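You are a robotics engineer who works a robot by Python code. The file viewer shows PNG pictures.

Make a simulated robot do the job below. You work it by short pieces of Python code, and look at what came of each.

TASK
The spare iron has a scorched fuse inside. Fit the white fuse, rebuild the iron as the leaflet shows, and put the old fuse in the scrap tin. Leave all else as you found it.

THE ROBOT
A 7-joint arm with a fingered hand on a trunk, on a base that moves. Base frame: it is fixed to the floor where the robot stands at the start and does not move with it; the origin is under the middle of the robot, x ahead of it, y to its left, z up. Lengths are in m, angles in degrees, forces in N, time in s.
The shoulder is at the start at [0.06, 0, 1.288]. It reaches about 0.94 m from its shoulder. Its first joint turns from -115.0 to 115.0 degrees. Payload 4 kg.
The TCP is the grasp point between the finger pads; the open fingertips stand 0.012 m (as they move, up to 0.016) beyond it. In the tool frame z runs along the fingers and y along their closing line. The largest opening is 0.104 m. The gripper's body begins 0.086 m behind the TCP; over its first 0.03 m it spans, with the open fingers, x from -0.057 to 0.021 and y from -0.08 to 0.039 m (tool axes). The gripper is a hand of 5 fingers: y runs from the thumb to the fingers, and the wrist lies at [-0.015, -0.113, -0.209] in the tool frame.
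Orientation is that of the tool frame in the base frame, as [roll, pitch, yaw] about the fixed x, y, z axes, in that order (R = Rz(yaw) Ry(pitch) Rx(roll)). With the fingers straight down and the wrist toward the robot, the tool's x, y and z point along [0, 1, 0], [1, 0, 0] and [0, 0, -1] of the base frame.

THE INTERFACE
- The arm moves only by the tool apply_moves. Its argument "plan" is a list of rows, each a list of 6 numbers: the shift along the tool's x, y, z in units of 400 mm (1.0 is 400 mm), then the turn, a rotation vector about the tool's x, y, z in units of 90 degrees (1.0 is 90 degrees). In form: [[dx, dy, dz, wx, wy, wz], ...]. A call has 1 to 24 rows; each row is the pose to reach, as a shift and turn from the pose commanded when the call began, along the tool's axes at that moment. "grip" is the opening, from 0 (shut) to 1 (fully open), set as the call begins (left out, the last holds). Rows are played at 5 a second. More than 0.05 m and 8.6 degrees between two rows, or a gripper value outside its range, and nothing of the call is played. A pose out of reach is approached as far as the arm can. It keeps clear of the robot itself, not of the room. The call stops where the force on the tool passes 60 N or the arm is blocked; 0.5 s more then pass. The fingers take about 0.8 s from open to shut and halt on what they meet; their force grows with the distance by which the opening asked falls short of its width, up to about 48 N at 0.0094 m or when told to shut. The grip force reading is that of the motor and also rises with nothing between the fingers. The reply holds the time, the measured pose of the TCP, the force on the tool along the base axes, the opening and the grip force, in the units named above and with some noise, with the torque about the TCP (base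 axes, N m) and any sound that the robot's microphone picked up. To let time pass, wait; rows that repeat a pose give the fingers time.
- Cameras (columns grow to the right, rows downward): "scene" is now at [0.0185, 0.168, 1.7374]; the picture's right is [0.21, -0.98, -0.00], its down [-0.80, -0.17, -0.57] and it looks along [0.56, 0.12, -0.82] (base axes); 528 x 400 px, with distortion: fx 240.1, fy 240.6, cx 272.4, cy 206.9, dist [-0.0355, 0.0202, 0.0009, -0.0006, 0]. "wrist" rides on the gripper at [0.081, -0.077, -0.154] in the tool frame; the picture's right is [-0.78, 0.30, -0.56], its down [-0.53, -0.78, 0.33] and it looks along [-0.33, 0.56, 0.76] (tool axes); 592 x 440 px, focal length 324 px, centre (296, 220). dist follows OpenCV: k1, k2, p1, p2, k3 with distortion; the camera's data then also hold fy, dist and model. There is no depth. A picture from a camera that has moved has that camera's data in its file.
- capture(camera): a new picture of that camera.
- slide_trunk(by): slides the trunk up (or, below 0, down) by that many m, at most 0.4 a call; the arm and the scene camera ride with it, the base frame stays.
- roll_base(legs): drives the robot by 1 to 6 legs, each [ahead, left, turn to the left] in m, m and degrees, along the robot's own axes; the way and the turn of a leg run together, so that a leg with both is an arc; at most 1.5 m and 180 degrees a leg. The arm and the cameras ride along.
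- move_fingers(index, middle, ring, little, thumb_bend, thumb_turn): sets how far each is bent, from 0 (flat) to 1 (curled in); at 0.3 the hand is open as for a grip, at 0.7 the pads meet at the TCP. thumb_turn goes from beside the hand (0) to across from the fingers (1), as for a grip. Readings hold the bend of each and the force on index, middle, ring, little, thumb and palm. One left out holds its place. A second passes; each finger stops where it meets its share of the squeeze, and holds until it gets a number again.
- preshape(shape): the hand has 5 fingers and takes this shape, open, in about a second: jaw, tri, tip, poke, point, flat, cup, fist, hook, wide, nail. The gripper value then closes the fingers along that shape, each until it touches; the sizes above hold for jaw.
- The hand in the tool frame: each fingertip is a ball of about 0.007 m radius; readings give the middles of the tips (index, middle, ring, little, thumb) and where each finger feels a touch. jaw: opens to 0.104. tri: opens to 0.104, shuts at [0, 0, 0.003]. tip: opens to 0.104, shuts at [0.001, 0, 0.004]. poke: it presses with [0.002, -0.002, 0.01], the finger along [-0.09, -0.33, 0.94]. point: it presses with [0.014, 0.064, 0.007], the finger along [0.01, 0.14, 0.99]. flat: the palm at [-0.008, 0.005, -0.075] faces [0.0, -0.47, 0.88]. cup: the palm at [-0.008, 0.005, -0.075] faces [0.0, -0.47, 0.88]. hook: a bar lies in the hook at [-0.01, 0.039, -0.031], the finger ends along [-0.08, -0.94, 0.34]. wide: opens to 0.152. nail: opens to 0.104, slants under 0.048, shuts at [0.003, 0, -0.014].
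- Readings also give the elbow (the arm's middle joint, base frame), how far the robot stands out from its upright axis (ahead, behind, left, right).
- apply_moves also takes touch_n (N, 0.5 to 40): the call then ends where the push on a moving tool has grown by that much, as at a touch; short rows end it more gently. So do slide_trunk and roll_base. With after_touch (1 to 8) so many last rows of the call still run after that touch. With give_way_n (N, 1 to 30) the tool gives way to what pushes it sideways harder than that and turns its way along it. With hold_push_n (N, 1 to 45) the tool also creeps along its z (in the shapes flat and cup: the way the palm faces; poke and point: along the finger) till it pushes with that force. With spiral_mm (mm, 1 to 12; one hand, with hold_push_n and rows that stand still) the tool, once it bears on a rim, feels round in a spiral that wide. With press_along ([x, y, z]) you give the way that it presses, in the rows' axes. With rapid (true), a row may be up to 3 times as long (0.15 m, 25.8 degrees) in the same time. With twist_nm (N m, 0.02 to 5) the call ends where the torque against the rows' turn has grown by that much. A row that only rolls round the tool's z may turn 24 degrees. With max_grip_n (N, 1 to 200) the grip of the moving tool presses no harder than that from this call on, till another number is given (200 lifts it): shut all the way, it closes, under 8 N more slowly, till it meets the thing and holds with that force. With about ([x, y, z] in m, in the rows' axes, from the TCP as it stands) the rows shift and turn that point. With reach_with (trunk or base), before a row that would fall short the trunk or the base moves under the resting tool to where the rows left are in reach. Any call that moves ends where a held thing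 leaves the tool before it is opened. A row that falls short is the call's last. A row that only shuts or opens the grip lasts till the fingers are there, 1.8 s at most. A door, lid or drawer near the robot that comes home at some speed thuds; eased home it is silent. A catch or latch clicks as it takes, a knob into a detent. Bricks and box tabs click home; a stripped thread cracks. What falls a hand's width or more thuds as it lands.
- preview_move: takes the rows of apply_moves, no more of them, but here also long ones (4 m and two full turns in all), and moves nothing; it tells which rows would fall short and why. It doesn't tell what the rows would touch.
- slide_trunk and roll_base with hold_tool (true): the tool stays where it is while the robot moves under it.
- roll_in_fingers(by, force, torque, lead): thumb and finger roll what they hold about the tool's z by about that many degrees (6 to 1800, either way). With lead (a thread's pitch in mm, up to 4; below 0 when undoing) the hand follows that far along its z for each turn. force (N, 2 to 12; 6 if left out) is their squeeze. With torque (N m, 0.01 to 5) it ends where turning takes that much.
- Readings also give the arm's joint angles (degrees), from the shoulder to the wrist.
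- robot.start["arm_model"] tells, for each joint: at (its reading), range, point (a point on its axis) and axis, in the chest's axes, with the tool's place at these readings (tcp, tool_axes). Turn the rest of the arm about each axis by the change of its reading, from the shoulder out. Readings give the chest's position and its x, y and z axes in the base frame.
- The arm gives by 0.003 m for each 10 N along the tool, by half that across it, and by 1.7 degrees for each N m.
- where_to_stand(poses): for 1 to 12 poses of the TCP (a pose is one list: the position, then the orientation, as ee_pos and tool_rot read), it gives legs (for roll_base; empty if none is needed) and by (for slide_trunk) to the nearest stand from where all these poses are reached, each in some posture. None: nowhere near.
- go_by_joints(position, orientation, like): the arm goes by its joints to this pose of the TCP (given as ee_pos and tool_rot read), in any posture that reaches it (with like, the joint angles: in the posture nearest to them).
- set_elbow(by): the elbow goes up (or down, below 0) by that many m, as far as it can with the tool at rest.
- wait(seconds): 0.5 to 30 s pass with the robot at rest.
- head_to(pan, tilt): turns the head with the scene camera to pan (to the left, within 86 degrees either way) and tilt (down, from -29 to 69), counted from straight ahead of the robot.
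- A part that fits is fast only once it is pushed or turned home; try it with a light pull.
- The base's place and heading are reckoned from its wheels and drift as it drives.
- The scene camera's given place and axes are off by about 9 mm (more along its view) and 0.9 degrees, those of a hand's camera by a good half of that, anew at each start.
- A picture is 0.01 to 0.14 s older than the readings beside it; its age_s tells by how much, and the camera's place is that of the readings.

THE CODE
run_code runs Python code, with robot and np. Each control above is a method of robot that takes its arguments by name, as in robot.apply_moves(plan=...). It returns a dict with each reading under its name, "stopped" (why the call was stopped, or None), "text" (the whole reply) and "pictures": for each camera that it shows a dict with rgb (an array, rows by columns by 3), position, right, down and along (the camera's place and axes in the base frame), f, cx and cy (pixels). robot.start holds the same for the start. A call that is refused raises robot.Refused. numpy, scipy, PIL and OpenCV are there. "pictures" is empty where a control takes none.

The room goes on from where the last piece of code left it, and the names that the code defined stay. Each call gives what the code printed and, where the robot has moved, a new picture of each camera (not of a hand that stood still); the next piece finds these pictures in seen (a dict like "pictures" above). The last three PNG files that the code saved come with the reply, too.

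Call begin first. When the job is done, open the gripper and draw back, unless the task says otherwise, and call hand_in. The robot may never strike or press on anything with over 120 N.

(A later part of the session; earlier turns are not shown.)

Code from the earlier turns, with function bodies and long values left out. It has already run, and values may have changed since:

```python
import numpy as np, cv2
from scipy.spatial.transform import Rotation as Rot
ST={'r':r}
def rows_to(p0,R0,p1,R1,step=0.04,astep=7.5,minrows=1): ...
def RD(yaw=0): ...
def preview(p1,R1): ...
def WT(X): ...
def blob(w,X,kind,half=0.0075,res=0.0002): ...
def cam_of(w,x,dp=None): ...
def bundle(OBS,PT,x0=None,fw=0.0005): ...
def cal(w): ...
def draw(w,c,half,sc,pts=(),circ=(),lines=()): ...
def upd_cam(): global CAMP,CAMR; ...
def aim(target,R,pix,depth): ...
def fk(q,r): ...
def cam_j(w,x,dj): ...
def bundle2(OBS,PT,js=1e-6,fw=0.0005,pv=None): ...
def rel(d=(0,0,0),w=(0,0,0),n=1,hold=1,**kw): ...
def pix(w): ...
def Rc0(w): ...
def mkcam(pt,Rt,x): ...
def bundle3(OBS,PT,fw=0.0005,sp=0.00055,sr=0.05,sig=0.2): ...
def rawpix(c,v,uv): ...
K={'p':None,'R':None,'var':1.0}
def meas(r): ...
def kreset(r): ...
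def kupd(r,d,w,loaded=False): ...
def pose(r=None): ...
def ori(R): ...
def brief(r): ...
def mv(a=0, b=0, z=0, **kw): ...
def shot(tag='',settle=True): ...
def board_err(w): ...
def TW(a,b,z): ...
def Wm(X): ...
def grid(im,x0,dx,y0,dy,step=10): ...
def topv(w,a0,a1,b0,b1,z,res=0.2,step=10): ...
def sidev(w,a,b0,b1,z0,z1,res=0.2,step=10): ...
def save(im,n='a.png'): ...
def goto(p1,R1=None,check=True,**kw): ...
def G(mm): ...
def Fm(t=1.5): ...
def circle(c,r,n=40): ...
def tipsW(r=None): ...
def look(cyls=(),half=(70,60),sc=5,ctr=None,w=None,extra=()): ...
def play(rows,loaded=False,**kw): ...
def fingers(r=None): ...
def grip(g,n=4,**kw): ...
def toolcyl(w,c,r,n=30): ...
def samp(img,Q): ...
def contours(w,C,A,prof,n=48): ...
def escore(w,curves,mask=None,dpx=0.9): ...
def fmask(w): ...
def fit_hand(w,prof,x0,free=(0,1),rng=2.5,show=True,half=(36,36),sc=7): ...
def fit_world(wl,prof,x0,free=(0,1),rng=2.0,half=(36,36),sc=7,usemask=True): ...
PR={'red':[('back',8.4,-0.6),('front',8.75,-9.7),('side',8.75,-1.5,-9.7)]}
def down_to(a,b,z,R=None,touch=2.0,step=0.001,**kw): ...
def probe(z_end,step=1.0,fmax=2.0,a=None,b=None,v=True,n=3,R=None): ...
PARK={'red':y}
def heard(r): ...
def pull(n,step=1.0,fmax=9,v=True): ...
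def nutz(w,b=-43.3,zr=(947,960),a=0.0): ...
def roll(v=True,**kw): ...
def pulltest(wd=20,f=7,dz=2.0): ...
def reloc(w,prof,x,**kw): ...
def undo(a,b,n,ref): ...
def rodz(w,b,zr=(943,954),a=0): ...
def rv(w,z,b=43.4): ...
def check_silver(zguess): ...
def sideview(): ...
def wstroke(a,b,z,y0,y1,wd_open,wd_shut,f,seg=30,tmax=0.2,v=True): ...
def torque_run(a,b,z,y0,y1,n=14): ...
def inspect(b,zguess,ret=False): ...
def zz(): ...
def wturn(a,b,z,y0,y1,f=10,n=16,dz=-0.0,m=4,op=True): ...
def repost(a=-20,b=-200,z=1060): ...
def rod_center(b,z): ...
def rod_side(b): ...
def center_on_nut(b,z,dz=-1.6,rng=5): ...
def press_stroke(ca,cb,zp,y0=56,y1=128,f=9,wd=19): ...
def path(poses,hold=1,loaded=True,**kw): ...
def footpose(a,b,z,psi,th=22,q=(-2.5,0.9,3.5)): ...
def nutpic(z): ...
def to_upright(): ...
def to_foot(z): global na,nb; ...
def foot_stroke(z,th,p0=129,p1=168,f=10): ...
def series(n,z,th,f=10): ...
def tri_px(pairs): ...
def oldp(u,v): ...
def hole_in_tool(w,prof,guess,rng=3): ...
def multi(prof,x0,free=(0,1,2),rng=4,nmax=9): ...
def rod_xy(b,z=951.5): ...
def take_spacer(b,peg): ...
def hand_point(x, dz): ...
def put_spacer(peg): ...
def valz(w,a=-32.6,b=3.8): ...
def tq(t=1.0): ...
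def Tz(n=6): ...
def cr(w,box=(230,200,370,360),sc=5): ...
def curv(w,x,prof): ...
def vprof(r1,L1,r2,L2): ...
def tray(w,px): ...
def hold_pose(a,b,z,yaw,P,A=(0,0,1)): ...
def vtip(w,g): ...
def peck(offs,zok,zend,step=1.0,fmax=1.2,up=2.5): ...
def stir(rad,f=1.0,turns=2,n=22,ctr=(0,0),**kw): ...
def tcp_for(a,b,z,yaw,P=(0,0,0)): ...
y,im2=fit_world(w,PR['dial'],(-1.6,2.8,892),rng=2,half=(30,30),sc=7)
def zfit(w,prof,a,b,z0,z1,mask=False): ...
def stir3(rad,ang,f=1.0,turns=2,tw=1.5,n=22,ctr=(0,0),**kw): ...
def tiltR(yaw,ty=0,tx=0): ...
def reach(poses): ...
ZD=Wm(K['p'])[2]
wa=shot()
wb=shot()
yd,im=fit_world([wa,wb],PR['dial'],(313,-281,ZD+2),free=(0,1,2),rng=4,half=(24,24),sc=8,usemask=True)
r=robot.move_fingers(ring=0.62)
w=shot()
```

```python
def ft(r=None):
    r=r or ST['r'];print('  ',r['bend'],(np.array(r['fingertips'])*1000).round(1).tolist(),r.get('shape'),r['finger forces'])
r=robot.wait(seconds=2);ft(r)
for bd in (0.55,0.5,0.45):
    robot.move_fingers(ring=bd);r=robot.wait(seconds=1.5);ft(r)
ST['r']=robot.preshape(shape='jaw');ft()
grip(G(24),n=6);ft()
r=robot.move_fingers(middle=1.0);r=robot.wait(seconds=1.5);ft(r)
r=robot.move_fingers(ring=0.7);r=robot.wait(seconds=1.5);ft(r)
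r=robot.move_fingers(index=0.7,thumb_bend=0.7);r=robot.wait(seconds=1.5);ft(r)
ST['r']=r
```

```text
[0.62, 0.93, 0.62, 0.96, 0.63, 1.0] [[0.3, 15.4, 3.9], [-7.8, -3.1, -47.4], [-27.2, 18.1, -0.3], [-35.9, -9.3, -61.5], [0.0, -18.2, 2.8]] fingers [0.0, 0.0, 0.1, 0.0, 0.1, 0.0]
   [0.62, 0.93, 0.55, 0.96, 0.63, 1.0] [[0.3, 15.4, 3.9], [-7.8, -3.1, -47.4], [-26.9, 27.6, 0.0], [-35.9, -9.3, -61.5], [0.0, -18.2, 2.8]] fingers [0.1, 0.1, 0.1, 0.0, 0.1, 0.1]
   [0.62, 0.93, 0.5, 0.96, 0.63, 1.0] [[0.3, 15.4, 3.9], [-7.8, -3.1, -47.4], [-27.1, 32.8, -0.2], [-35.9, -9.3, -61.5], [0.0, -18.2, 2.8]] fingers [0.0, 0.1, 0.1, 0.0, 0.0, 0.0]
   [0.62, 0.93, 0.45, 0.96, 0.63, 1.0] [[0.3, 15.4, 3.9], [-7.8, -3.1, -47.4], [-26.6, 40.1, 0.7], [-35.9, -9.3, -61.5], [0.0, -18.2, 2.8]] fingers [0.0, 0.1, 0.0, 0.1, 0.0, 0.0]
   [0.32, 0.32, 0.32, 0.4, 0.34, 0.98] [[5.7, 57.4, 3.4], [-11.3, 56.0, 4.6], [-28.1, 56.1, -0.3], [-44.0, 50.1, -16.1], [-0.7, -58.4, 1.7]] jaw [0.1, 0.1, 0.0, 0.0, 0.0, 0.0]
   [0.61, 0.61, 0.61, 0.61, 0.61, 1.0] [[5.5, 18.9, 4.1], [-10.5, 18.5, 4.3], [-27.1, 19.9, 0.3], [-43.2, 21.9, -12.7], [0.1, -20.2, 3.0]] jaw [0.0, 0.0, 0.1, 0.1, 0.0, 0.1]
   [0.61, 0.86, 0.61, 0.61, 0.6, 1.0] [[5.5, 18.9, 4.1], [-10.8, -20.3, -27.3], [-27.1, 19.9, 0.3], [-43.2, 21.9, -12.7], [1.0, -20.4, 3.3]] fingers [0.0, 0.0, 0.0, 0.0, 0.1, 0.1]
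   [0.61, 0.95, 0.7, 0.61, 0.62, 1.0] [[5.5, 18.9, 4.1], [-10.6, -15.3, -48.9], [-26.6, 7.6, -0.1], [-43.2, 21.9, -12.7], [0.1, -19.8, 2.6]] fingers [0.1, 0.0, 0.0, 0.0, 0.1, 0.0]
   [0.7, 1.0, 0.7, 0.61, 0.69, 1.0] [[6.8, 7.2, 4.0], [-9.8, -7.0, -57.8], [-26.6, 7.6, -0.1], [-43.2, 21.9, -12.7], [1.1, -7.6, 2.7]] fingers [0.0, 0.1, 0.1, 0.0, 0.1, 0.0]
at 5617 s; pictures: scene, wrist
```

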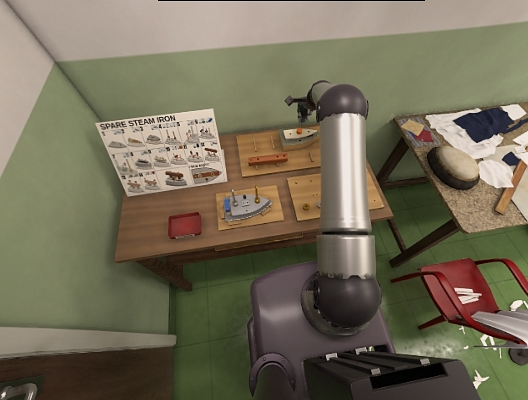

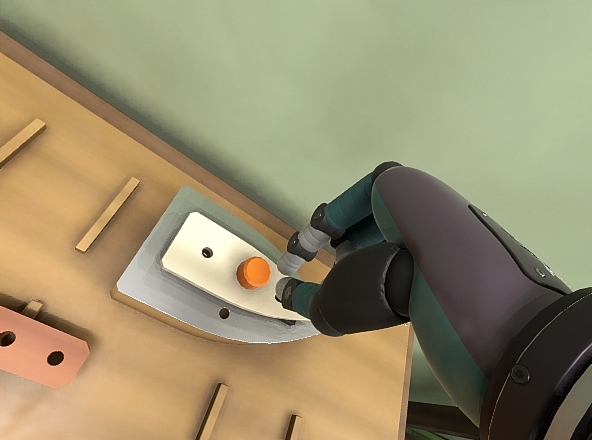

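```python
ST['r']=robot.preshape(shape='tip');grip(G(36),n=6,max_grip_n=14)
vs=[]
for p,yw in (((300,-282,930),0),((335,-345,935),-25),((300,-300,930),50)):
    goto(TW(*p),RD(yw),v=False);vs.append(shot())
PR['dial']=[('full',11.0,0),('front',12.9,-1.8),('front',12.6,-16)]
yd,im=fit_world(vs,PR['dial'],(313,-283,886),free=(0,1,2),rng=4,half=(26,26),sc=7,usemask=True);print(yd)
yh,im2=fit_world(vs,[('full',4.6,0)],(312,-243,yd[2]-16.5),free=(0,1,2),rng=3,half=(26,26),sc=7,usemask=True);print(yh)
save(np.vstack([im,im2]),'a.png')
PC=np.array([0.3,-0.8,3.6])
def pinch_pose(a,b,z,yaw,ty=0,tx=0,P=None):
    R=tiltR(yaw,ty,tx);return TW(a,b,z)-R@(PC if P is None else np.array(P))/1000,R
goto(TW(305,-285,935),RD(0),v=False)
goto(*pinch_pose(yd[0],yd[1],yd[2]+16,-12,15),v=False,step=0.008);w=shot()
y,im=fit_world(w,PR['dial'],yd,rng=3,half=(40,40),sc=7);print(y);save(im,'b.png')
```

```text
Traceback (most recent call last):
  File "code157", line 4, in <module>
    goto(TW(*p),RD(yw),v=False);vs.append(shot())
    ~~~~^^^^^^^^^^^^^^^^^^^^^^^
  File "code28", line 7, in goto
    if not pv.startswith('every'): raise RuntimeError(pv[:300])
                                   ^^^^^^^^^^^^^^^^^^^^^^^^^^^^
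RuntimeError: would fall short: row 9, 10 (row 9: joint 4 at its end (1 is at the shoulder); short by 0.005 m and 8.0 degrees; no clear posture reaches the last pose from here; it does with the base 0.1 m ahead and 0.0 to the left; it does with the tool turned by [-5.0, -30.0, 0.0] degrees about the base axes; wi
at 5624 s; pictures: scene, wrist
```

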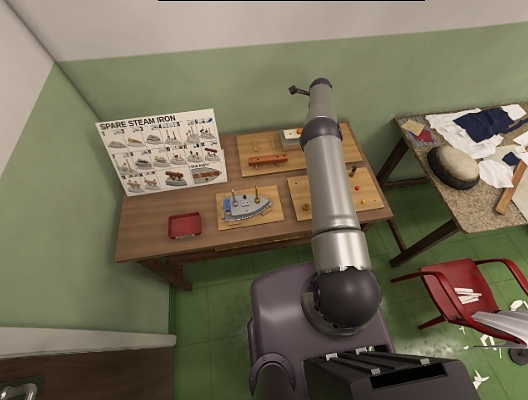

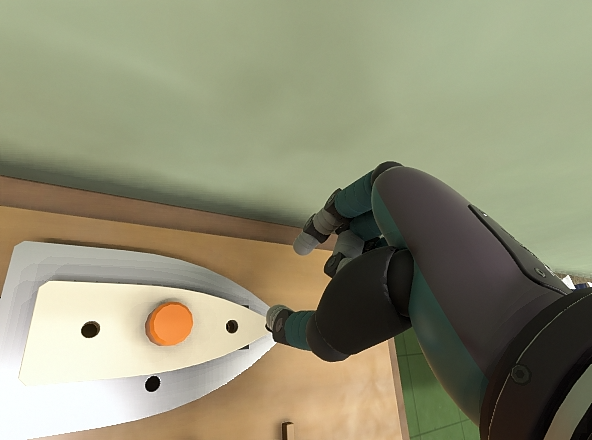

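```python
goto(TW(290,-290,930),RD(20),v=False);vs.append(shot())
PR['dial']=[('full',11.0,0),('front',12.9,-1.8),('front',12.6,-16)]
yd,im=fit_world(vs,PR['dial'],(313,-283,886),free=(0,1,2),rng=4,half=(26,26),sc=7,usemask=True);print(yd)
yh,im2=fit_world(vs,[('full',4.6,0)],(312,-243,yd[2]-16.5),free=(0,1,2),rng=3,half=(26,26),sc=7,usemask=True);print(yh)
save(np.vstack([im,im2]),'a.png')
PC=np.array([0.3,-0.8,3.6])
def pinch_pose(a,b,z,yaw,ty=0,tx=0,P=None):
    R=tiltR(yaw,ty,tx);return TW(a,b,z)-R@(PC if P is None else np.array(P))/1000,R
goto(TW(305,-285,935),RD(0),v=False)
print(preview(*pinch_pose(yd[0],yd[1],yd[2],-12,40))[:150])
goto(*pinch_pose(yd[0],yd[1],yd[2]+16,-12,15),v=False,step=0.008);w=shot()
y,im=fit_world(w,PR['dial'],yd,rng=3,half=(40,40),sc=7);print(y);save(im,'b.png')
```

```text
[ 313.02 -285.6   888.63]
[ 311.5  -244.49  871.64]
every row is in reach
fingertips at the last pose, as now bent (base frame): [[0.985, -0.098, 0.888], [0.942, -0.121, 0.921], [0.931, -0.135, 0.917], 
[ 313.48 -284.7   888.63]
at 5630 s; pictures: scene, wrist, a.png, b.png
```

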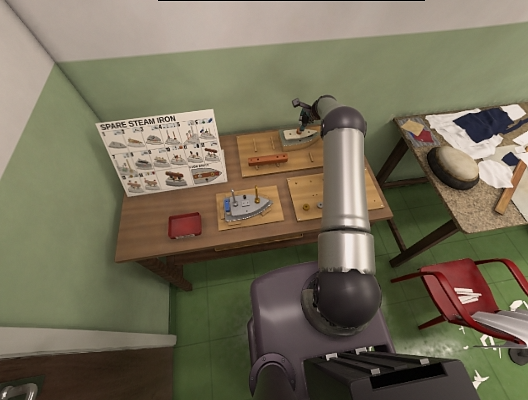

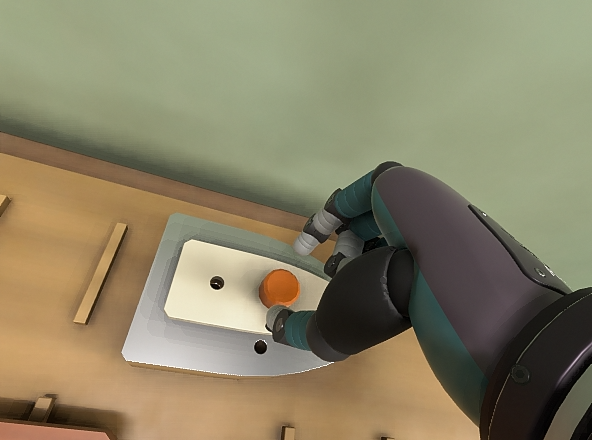

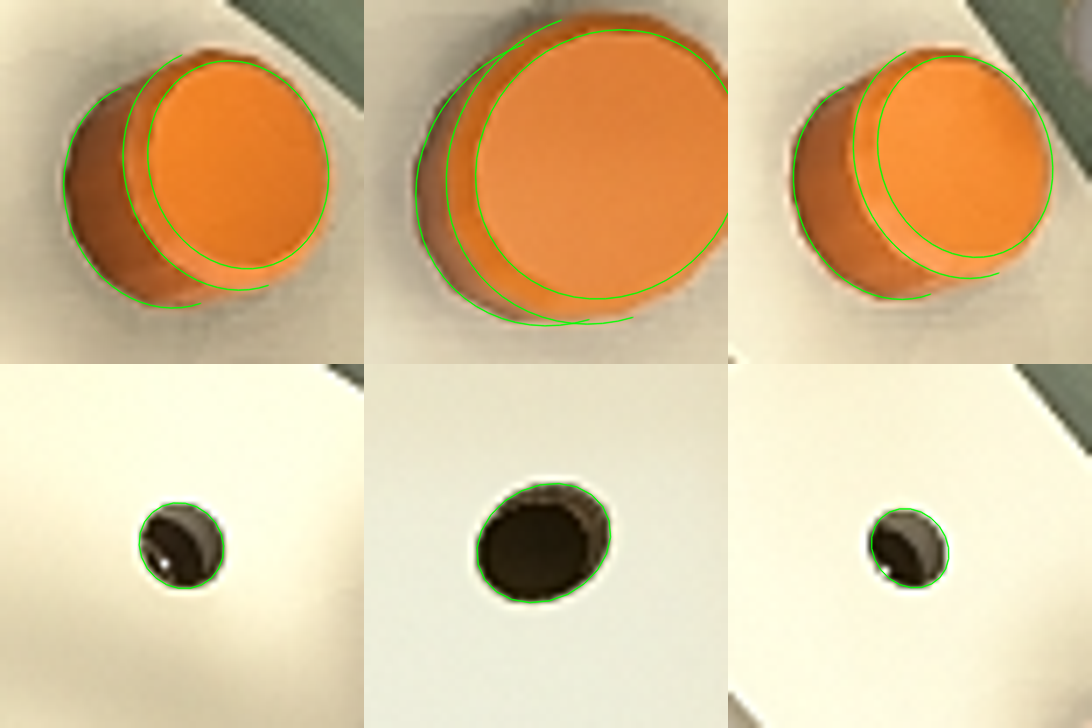

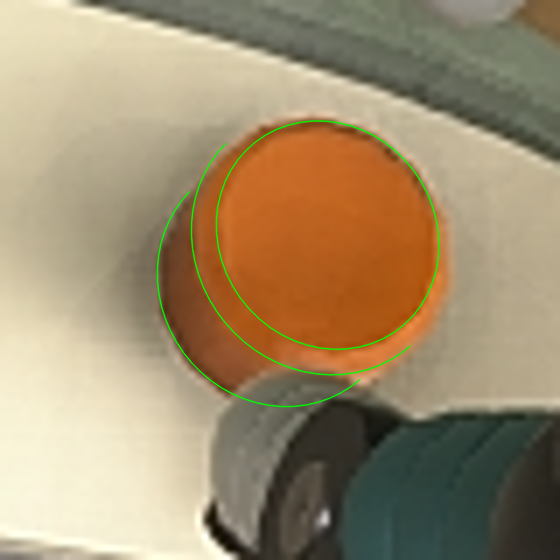

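```python
DA,DB=313.3,-285.0
goto(*pinch_pose(DA,DB,890,-12,15),v=False,step=0.004)
def pinch_now(P=None): return Wm(K['p']+K['R']@(PC if P is None else np.array(P))/1000)
z0=Wm(K['p'])[2]
why,log=probe(z0-13,1.0,1.2);print(pinch_now())
mv(z=1.8,v=False,loaded=True)
w=shot();y,im=fit_world(w,PR['dial'],(DA,DB,888.6),rng=3,half=(40,40),sc=7);print(y,pinch_now())
grip(G(10),n=8,max_grip_n=14);fingers();print(Fm(1))
F,h=pull(6,1.0,1.6);print(pinch_now())
w=shot();save(np.hstack([im,cr(w,(250,230,330,310),7)]),'a.png')
```

```text
force 892.3:(0.2,-0.0,-0.1) 891.2:(0.1,-0.0,-0.2) 890.3:(-0.4,0.1,-0.1) 889.3:(0.0,-0.2,0.1) 888.4:(0.2,0.0,0.0) 887.3:(0.1,0.1,-0.1) 886.3:(-0.2,0.2,0.1) 885.5:(0.0,0.2,-0.0) 884.4:(-0.0,-0.5,0.0) 883.3:(0.2,-0.2,0.0) 882.4:(-0.6,0.1,0.1) 881.4:(-1.2,-0.6,2.5)
[ 313.2 -285.1  878.1]
Traceback (most recent call last):
  File "code159", line 7, in <module>
    w=shot();y,im=fit_world(w,PR['dial'],(DA,DB,888.6),rng=3,half=(40,40),sc=7);print(y,pinch_now())
  File "code23", line 70, in shot
    DB.append(w);return w
    ^^^^^^^^^
AttributeError: 'float' object has no attribute 'append'
at 5651 s; pictures: scene, wrist
```

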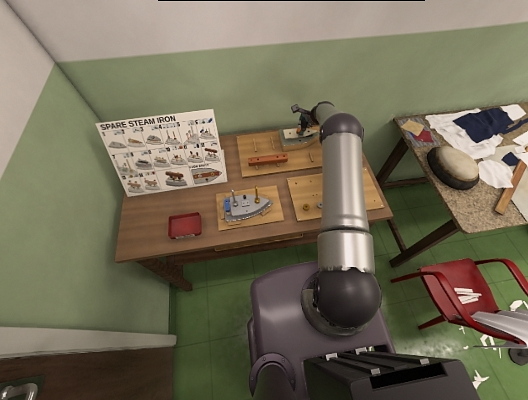

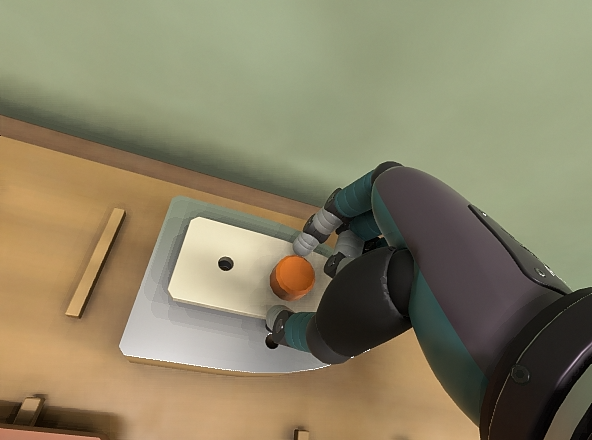

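```python
DLa,DLb=313.3,-285.0;DB=[]
mv(z=2,v=False)
w=shot();y,im=fit_world(w,PR['dial'],(DLa,DLb,888.6),rng=3,half=(40,40),sc=7);print(y,pinch_now())
grip(G(10),n=8,max_grip_n=14);fingers();print(Fm(1))
F,h=pull(6,1.0,1.6);print(pinch_now())
w=shot();save(np.hstack([im,cr(w,(250,230,330,310),7)]),'a.png')
```

```text
[ 314.11 -284.66  888.6 ] [ 313.1 -285.3  881.9]
  tips [[0.4, 14.5, 3.2], [-8.4, -2.9, -59.6], [-0.5, -18.8, 1.9]] w 0.0202 g 14.5 [12.6, 0.0, 0.0, 0.0, 12.7, 0.0] ['touch: [[0.0007, 0.0111, 0.0031], -, -, -, [-0.0002, -0.0143, 0.0022]]']
[-0.11  0.22  0.07]
  pull 886.3:(0.0,0.0,0.0)w20.2 887.3:(0.2,0.1,-0.6)w20.2 888.3:(-0.5,-0.2,-2.1)w19.6
[ 313.1 -285.3  884.9]
at 5660 s; pictures: scene, wrist, a.png
```

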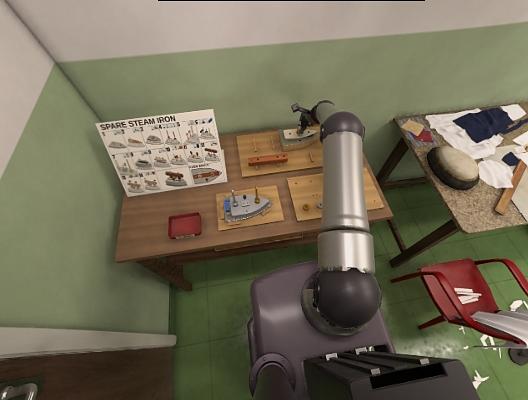

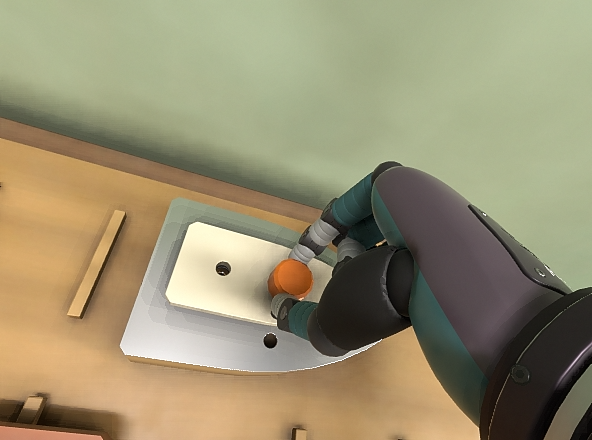

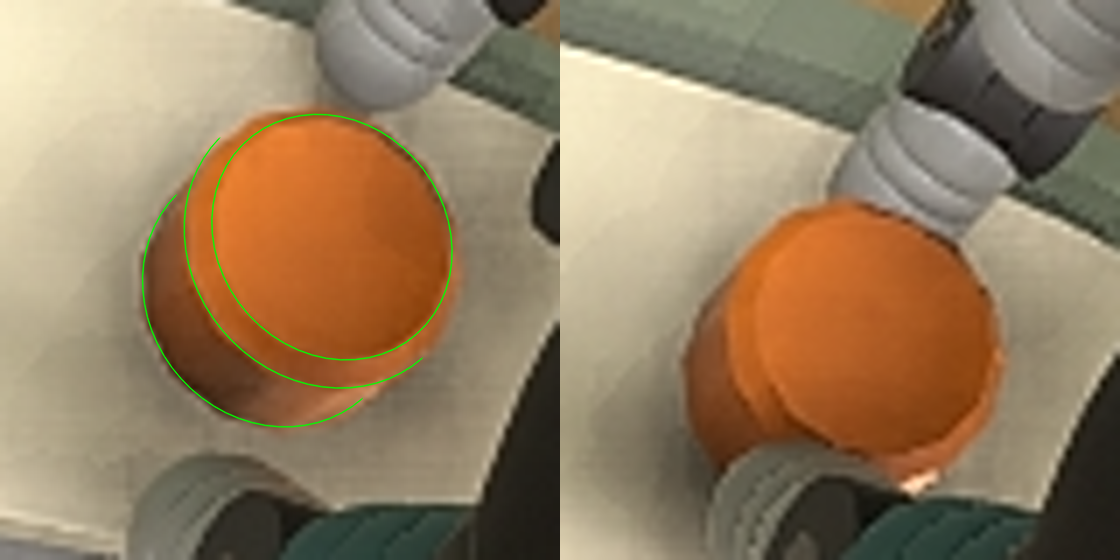

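```python
robot.move_fingers(ring=0.69);r=robot.wait(seconds=5);ST['r']=r;ft(r);print(r['grasp_force'],Fm(1))
th=15.0
def lever_step(dth,dz):
    global th
    c=pinch_now();th+=dth
    p,R=pinch_pose(c[0],c[1],c[2]+dz,-12,th)
    p0,R0=pose();d,w_,_=rows_to(p0,R0,p,R)
    r=play([(d,w_)]*3,loaded=True);h=heard(r);F=Fm(0.8);h+=heard(ST['r']);r=ST['r']
    print('th %.1f z %.1f F'%(th,pinch_now()[2]),F,'ff',r['finger forces'],'ring',(np.array(r['fingertips'][2])*1000).round(1),'w',r['grip_width'],h)
    return F,h,r
F=Fm(0.5);h=[]
for i in range(8):
    dz=np.clip((F[2]-1.5)*0.25,0,1.2)
    F,h,r=lever_step(1.5,dz)
    if h or r['finger forces'][2]>13 or abs(F[2])>7: break
w=shot();save(cr(w,(200,200,400,380),4),'a.png')
```

```text
[0.63, 1.0, 0.94, 1.0, 0.62, 1.0] [[0.4, 14.5, 3.2], [-8.4, -2.9, -59.6], [-26.4, -4.3, -54.9], [-37.3, -6.8, -69.4], [-0.5, -18.8, 1.9]] fingers [11.5, 0.0, 0.1, 0.1, 11.7, 0.0]
11.4 [-0.47 -0.25 -2.5 ]
th 16.5 z 884.9 F [ 0.14 -0.01 -3.15] ff [11.5, 0.0, 0.0, 0.0, 11.4, 0.0] ring [-26.4  -4.3 -54.9] w 0.019 []
th 18.0 z 884.9 F [ 0.03 -0.08 -3.16] ff [11.4, 0.0, 0.0, 0.0, 11.6, 0.0] ring [-26.4  -4.3 -54.9] w 0.019 []
th 19.5 z 884.9 F [-0.15 -0.53 -3.26] ff [11.4, 0.0, 0.0, 0.0, 11.5, 0.1] ring [-26.4  -4.3 -54.9] w 0.0189 []
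th 21.0 z 884.9 F [ 0.28  0.28 -3.12] ff [11.2, 0.0, 0.0, 0.0, 11.4, 0.1] ring [-26.4  -4.3 -54.9] w 0.0189 []
th 22.5 z 884.9 F [-0.13 -0.53 -3.27] ff [11.4, 0.0, 0.0, 0.0, 11.6, 0.0] ring [-26.4  -4.3 -54.9] w 0.0189 []
th 24.0 z 884.9 F [ 0.09  0.14 -3.15] ff [11.1, 0.0, 0.0, 0.0, 11.5, 0.0] ring [-26.4  -4.3 -54.9] w 0.0189 []
th 25.5 z 884.9 F [-0.15  0.16 -3.8 ] ff [11.2, 0.0, 0.0, 0.0, 11.3, 0.0] ring [-26.4  -4.3 -54.9] w 0.0189 []
th 27.0 z 884.9 F [-0.22  0.12 -2.64] ff [11.5, 0.1, 0.1, 0.1, 11.9, 0.1] ring [-26.4  -4.3 -54.9] w 0.0185 []
at 5680 s; pictures: scene, wrist, a.png
```

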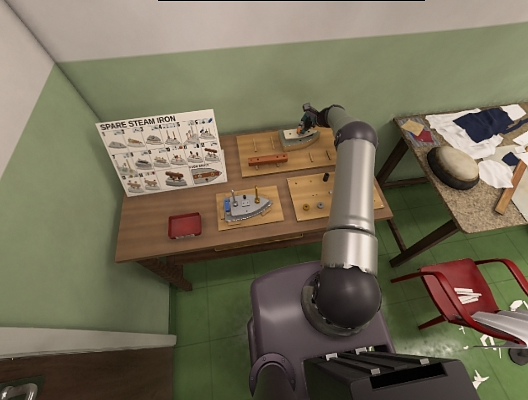

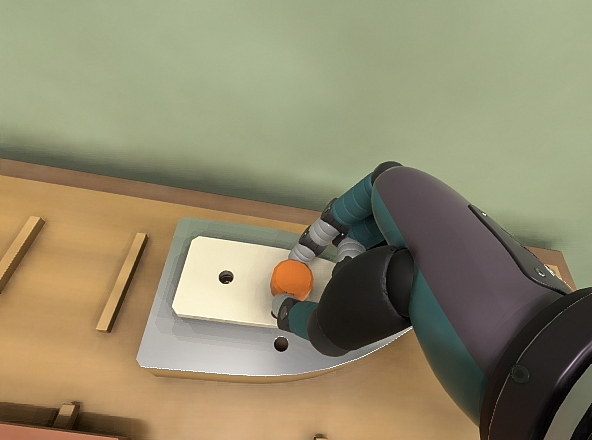

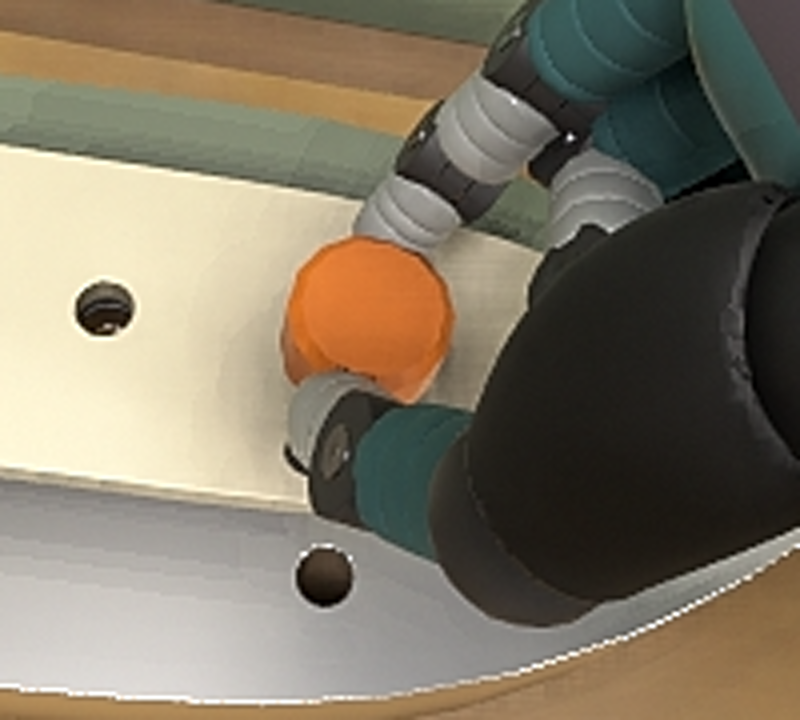

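```python
for i in range(9):
    r=robot.move_fingers(ring=0.66);ST['r']=r;h=heard(r)
    print(r['bend'],(np.array(r['fingertips'][2])*1000).round(1),r['finger forces'],r['contact_force'],r['grip_width'],h)
    if h or r['bend'][2]<0.68 or r['finger forces'][2]>5: break
print(Fm(1))
w=shot();save(cr(w,(200,200,400,380),4),'a.png')
```

```text
[0.63, 1.0, 0.88, 1.0, 0.62, 1.0] [-26.2  -4.  -43.8] [11.3, 0.0, 0.0, 0.0, 11.7, 0.0] [-0.8, 0.1, -3.8] 0.0185 []
[0.63, 1.0, 0.83, 1.0, 0.62, 1.0] [-25.4  -1.7 -34.4] [11.5, 0.0, 0.0, 0.1, 11.6, 0.0] [-0.7, 0.0, -2.4] 0.0185 []
[0.63, 1.0, 0.81, 1.0, 0.62, 1.0] [-25.6  -3.3 -27.8] [11.5, 0.1, 0.0, 0.0, 11.6, 0.0] [-0.2, 0.0, -2.7] 0.0185 []
[0.63, 1.0, 0.78, 1.0, 0.62, 1.0] [-26.7  -2.1 -21.8] [11.5, 0.0, 0.0, 0.0, 11.6, 0.0] [0.2, 0.1, -1.8] 0.0185 []
[0.63, 1.0, 0.76, 1.0, 0.62, 1.0] [-25.3  -0.4 -17.1] [11.5, 0.0, 0.1, 0.0, 11.5, 0.1] [0.2, -0.2, -2.2] 0.0185 []
[0.63, 1.0, 0.74, 1.0, 0.62, 1.0] [-26.2   2.8 -11.7] [11.5, 0.0, 0.1, 0.1, 11.6, 0.1] [0.1, 0.4, -2.9] 0.0185 []
[0.63, 1.0, 0.72, 1.0, 0.62, 1.0] [-26.7   5.6  -6.8] [11.5, 0.1, 0.0, 0.0, 11.6, 0.0] [0.4, -0.3, -3.5] 0.0185 []
[0.63, 1.0, 0.71, 1.0, 0.62, 1.0] [-27.4   7.1  -5.4] [11.1, 0.1, 2.7, 0.0, 11.3, 0.0] [-0.2, 0.6, -2.0] 0.0192 []
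[0.61, 1.0, 0.68, 1.0, 0.62, 1.0] [-28.7  13.2  -3.5] [9.9, 0.0, 2.7, 0.1, 9.9, 0.0] [0.5, 1.1, 2.0] 0.0193 ['heard: pop']
[-0.72  0.04  1.62]
at 5690 s; pictures: scene, wrist, a.png
```

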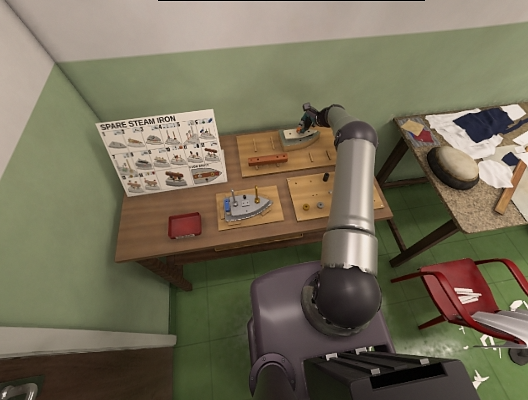

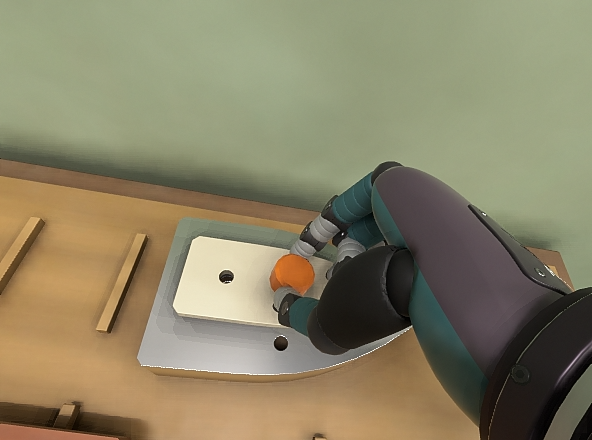

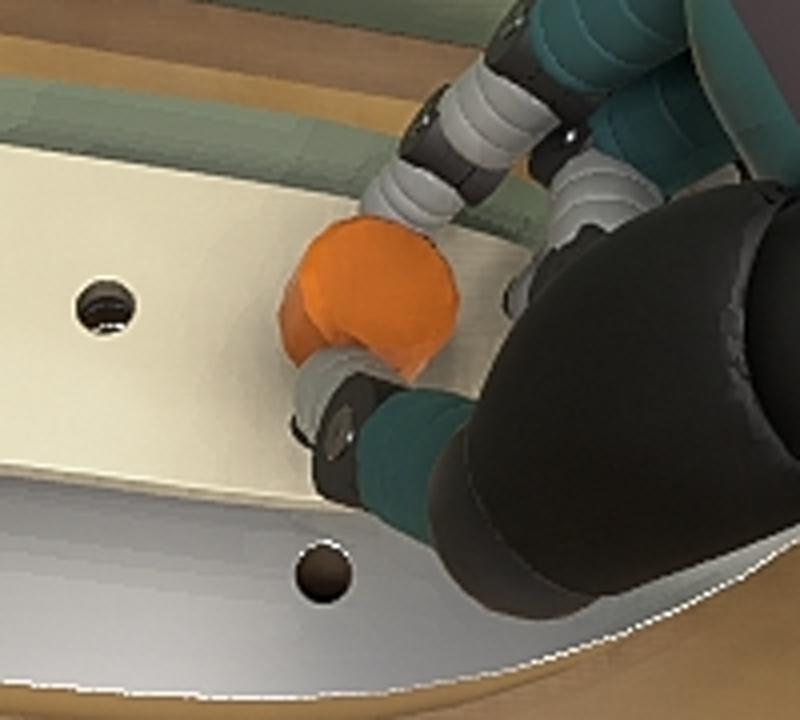

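```python
F,h=pull(8,2.5,2.5)
w1=shot();fingers()
mv(z=25,v=False,step=0.005);w2=shot()
save(np.hstack([cr(w1,(200,200,400,380),4),cr(w2,(200,200,400,380),4)]),'a.png')
```

```text
pull 890.5:(0.1,0.4,-0.3)w19.2 893.0:(-0.1,0.3,-0.4)w19.2 895.5:(0.1,-0.1,-0.3)w19.2 898.0:(0.0,-0.2,-0.3)w19.2 900.5:(-0.1,-0.5,0.1)w19.2 903.0:(-0.1,0.3,-0.2)w19.2 905.5:(-0.2,-0.3,0.1)w19.2 908.0:(-0.5,0.5,0.1)w19.2
  tips [[-0.5, 20.1, 5.1], [-8.4, -2.9, -59.6], [0.9, -13.7, 0.5]] w 0.0192 g 7.0 [7.9, 0.0, 0.1, 0.0, 7.7, 0.0] ['touch: [[0.0013, 0.0156, 0.0045], -, -, -, [-0.0001, -0.0072, 0.0014]]']
at 5704 s; pictures: scene, wrist, a.png
```

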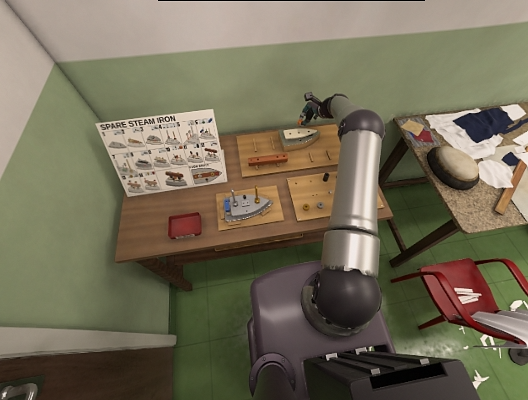

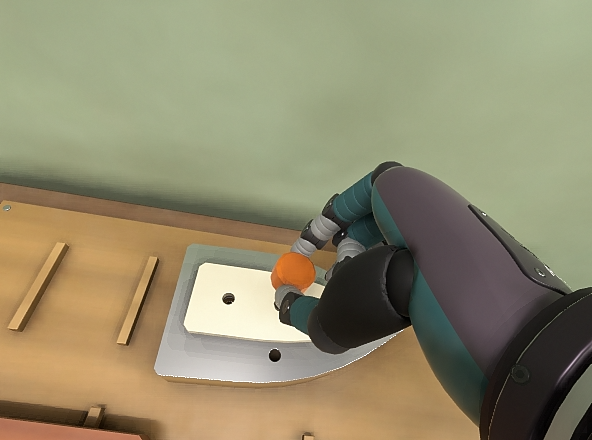

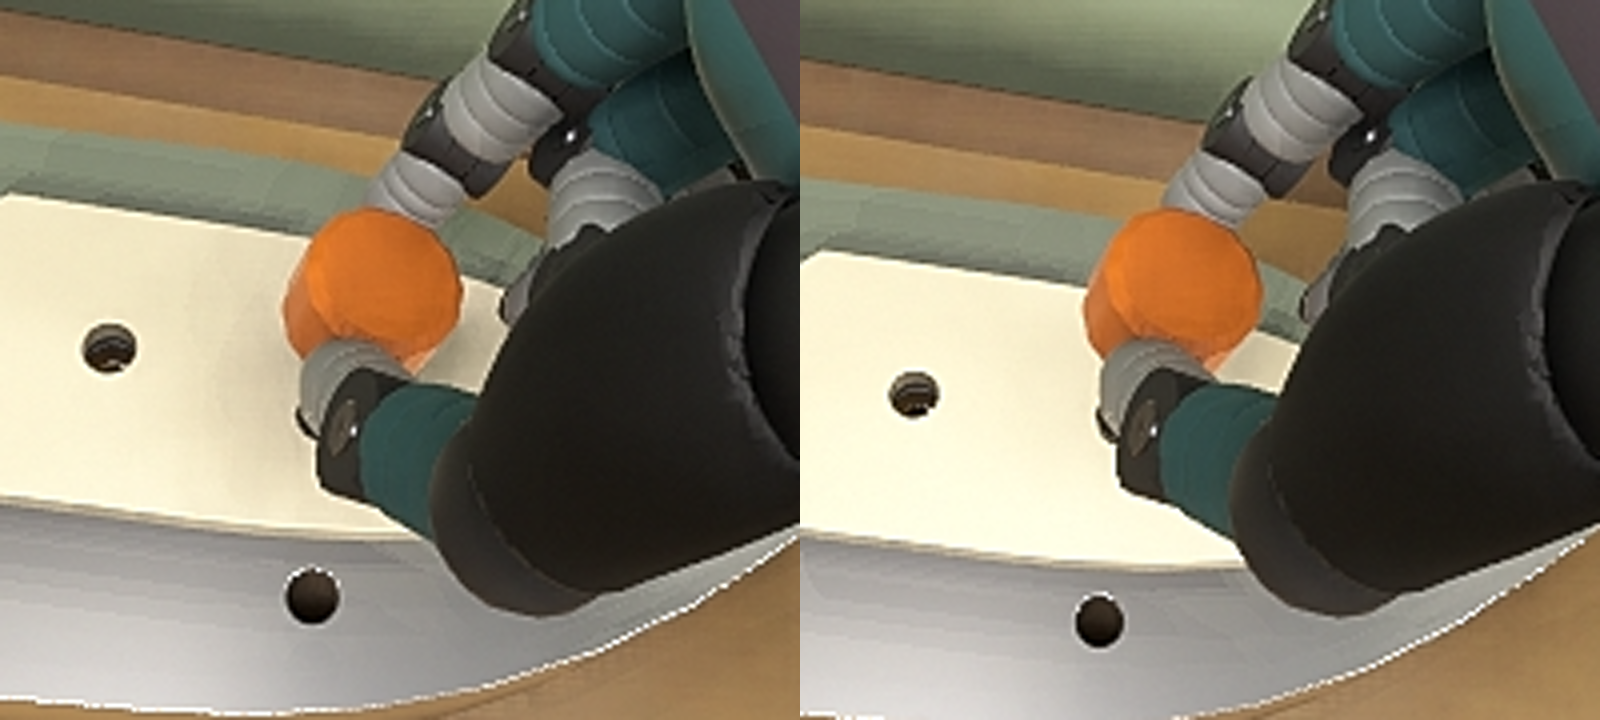

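```python
grip(G(10),n=10,max_grip_n=9);fingers()
w=shot()
PR['dialH']=[('full',11.0,0),('full',12.9,-1.8),('front',12.6,-16),('side',12.6,-5,-15)]
best=None
for ty in (-30,-20,-10):
  for tx in (-10,0,10):
    c=np.array([0.3,1.5,3.6]);A=Rot.from_rotvec([tx,ty,0],degrees=True).apply([0,0,-1]);x0=np.r_[c+A*6.5,ty,tx]
    x,im=fit_hand(w,PR['dialH'],x0,free=(0,1,3,4),half=(40,34),sc=9,rng=3);s=escore(w,curv(w,x,PR['dialH']),fmask(w))
    if best is None or s>best[0]: best=(s,x,im)
print(best[:2]);save(best[2],'a.png');XD=best[1]
```

```text
tips [[0.3, 18.1, 3.4], [-8.4, -2.9, -59.6], [-0.4, -16.5, 2.8]] w 0.0215 g 9.6 [8.1, 0.0, 0.0, 0.1, 8.2, 0.0] ['touch: [[0.0005, 0.0137, 0.0039], -, -, -, [-0.0003, -0.0113, 0.002]]']
(np.float64(226.3816359849618), array([  3.12,   1.3 ,  -1.93, -23.1 ,   5.04]))
at 5707 s; pictures: scene, wrist, a.png
```

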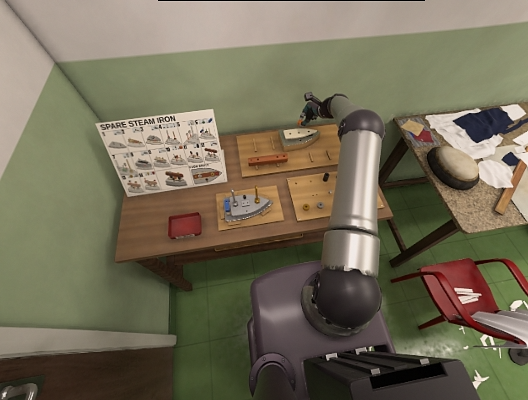

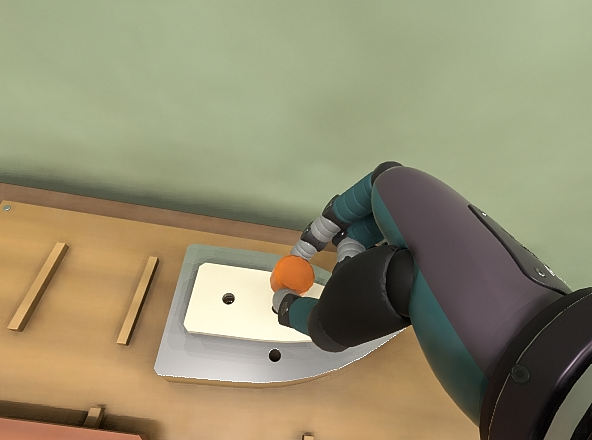

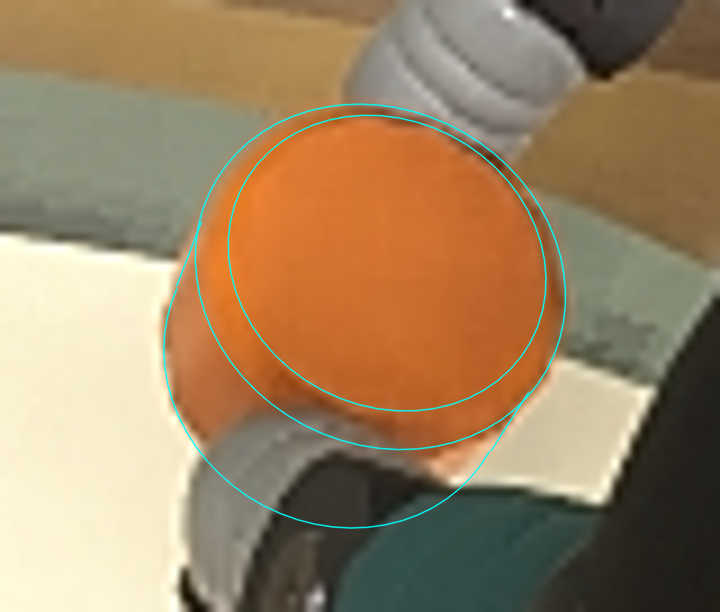

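```python
AD=Rot.from_rotvec([XD[4],XD[3],0],degrees=True).apply([0,0,1]);PD=hand_point(XD,16.5)
goto(TW(280,-282,960),None,v=False,step=0.015)
goto(*hold_pose(15,-232,930,0,PD,AD),v=False,step=0.015)
goto(*hold_pose(15,-232,820,0,PD,AD),v=False,step=0.01)
z0=Wm(K['p'])[2]
why,log=probe(z0-12,1.0,1.5)
print('bottom z',Wm(K['p']+K['R']@PD/1000))
w=shot()
if why=='force':
    mv(z=0.5,v=False,loaded=True);grip(G(38),n=8);mv(z=35,step=0.006,v=False)
    goto(TW(15,-232,880),RD(0),v=False);w2=shot()
    y,im=fit_world(w2,PR['dial'],(15,-232,829.3),rng=4,half=(40,40),sc=7);print(y);PARK['dial']=y
    save(np.hstack([cr(w,(250,230,330,310),7),im]),'a.png')
```

```text
force 832.5:(-0.1,0.0,-0.1) 831.7:(0.2,0.2,-0.0) 830.9:(-0.5,0.1,-0.1) 829.5:(0.3,-0.1,0.0) 828.5:(-0.2,-0.3,-0.3) 827.3:(-0.4,0.3,2.2)
bottom z [  14.5 -232.3  814. ]
[  15.77 -233.53  829.3 ]
at 5733 s; pictures: scene, wrist, a.png
```

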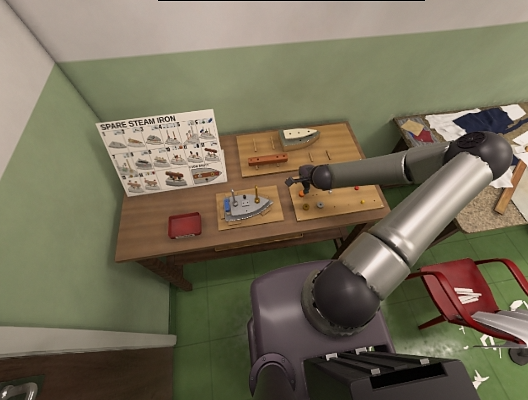

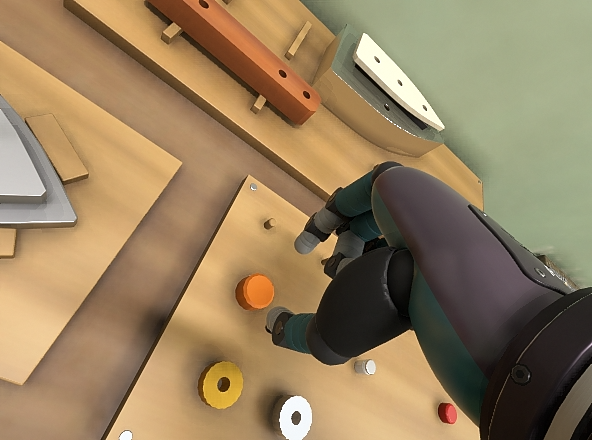

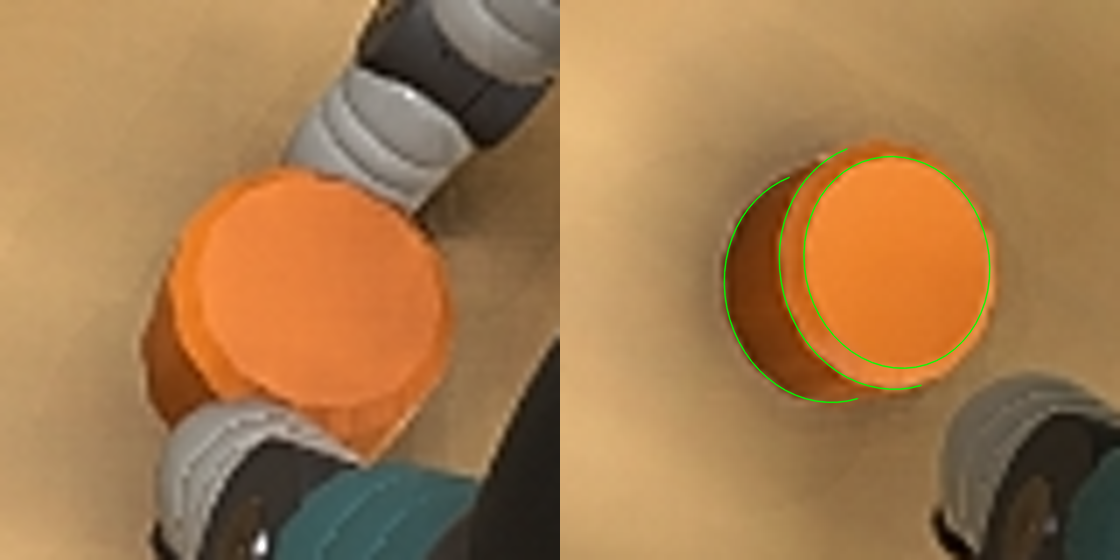

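```python
print(ST['r']['elbow'],ST['r']['joint angles'])
goto(TW(0,-200,990),RD(0),v=False)
IV=[]
for p,yw in (((0,-90,985),0),((80,-70,985),0),((75,20,985),0),((-10,0,985),45),((-10,-60,985),-50)):
    goto(TW(*p),RD(yw),v=False);IV.append(shot())
print(ST['r']['elbow'])
save(np.vstack([np.hstack([IV[0]['rgb'],IV[2]['rgb']]),np.hstack([IV[3]['rgb'],IV[4]['rgb']])]),'a.png')
save(topv(IV[2],-65,65,-120,105,838,0.17),'b.png')
```

```text
[0.3612, -0.0989, 1.3268] [57.4, 71.1, 50.7, 115.9, 37.0, -34.1, -87.0]
[0.5076, 0.0419, 1.3873]
at 5747 s; pictures: scene, wrist, a.png, b.png
```

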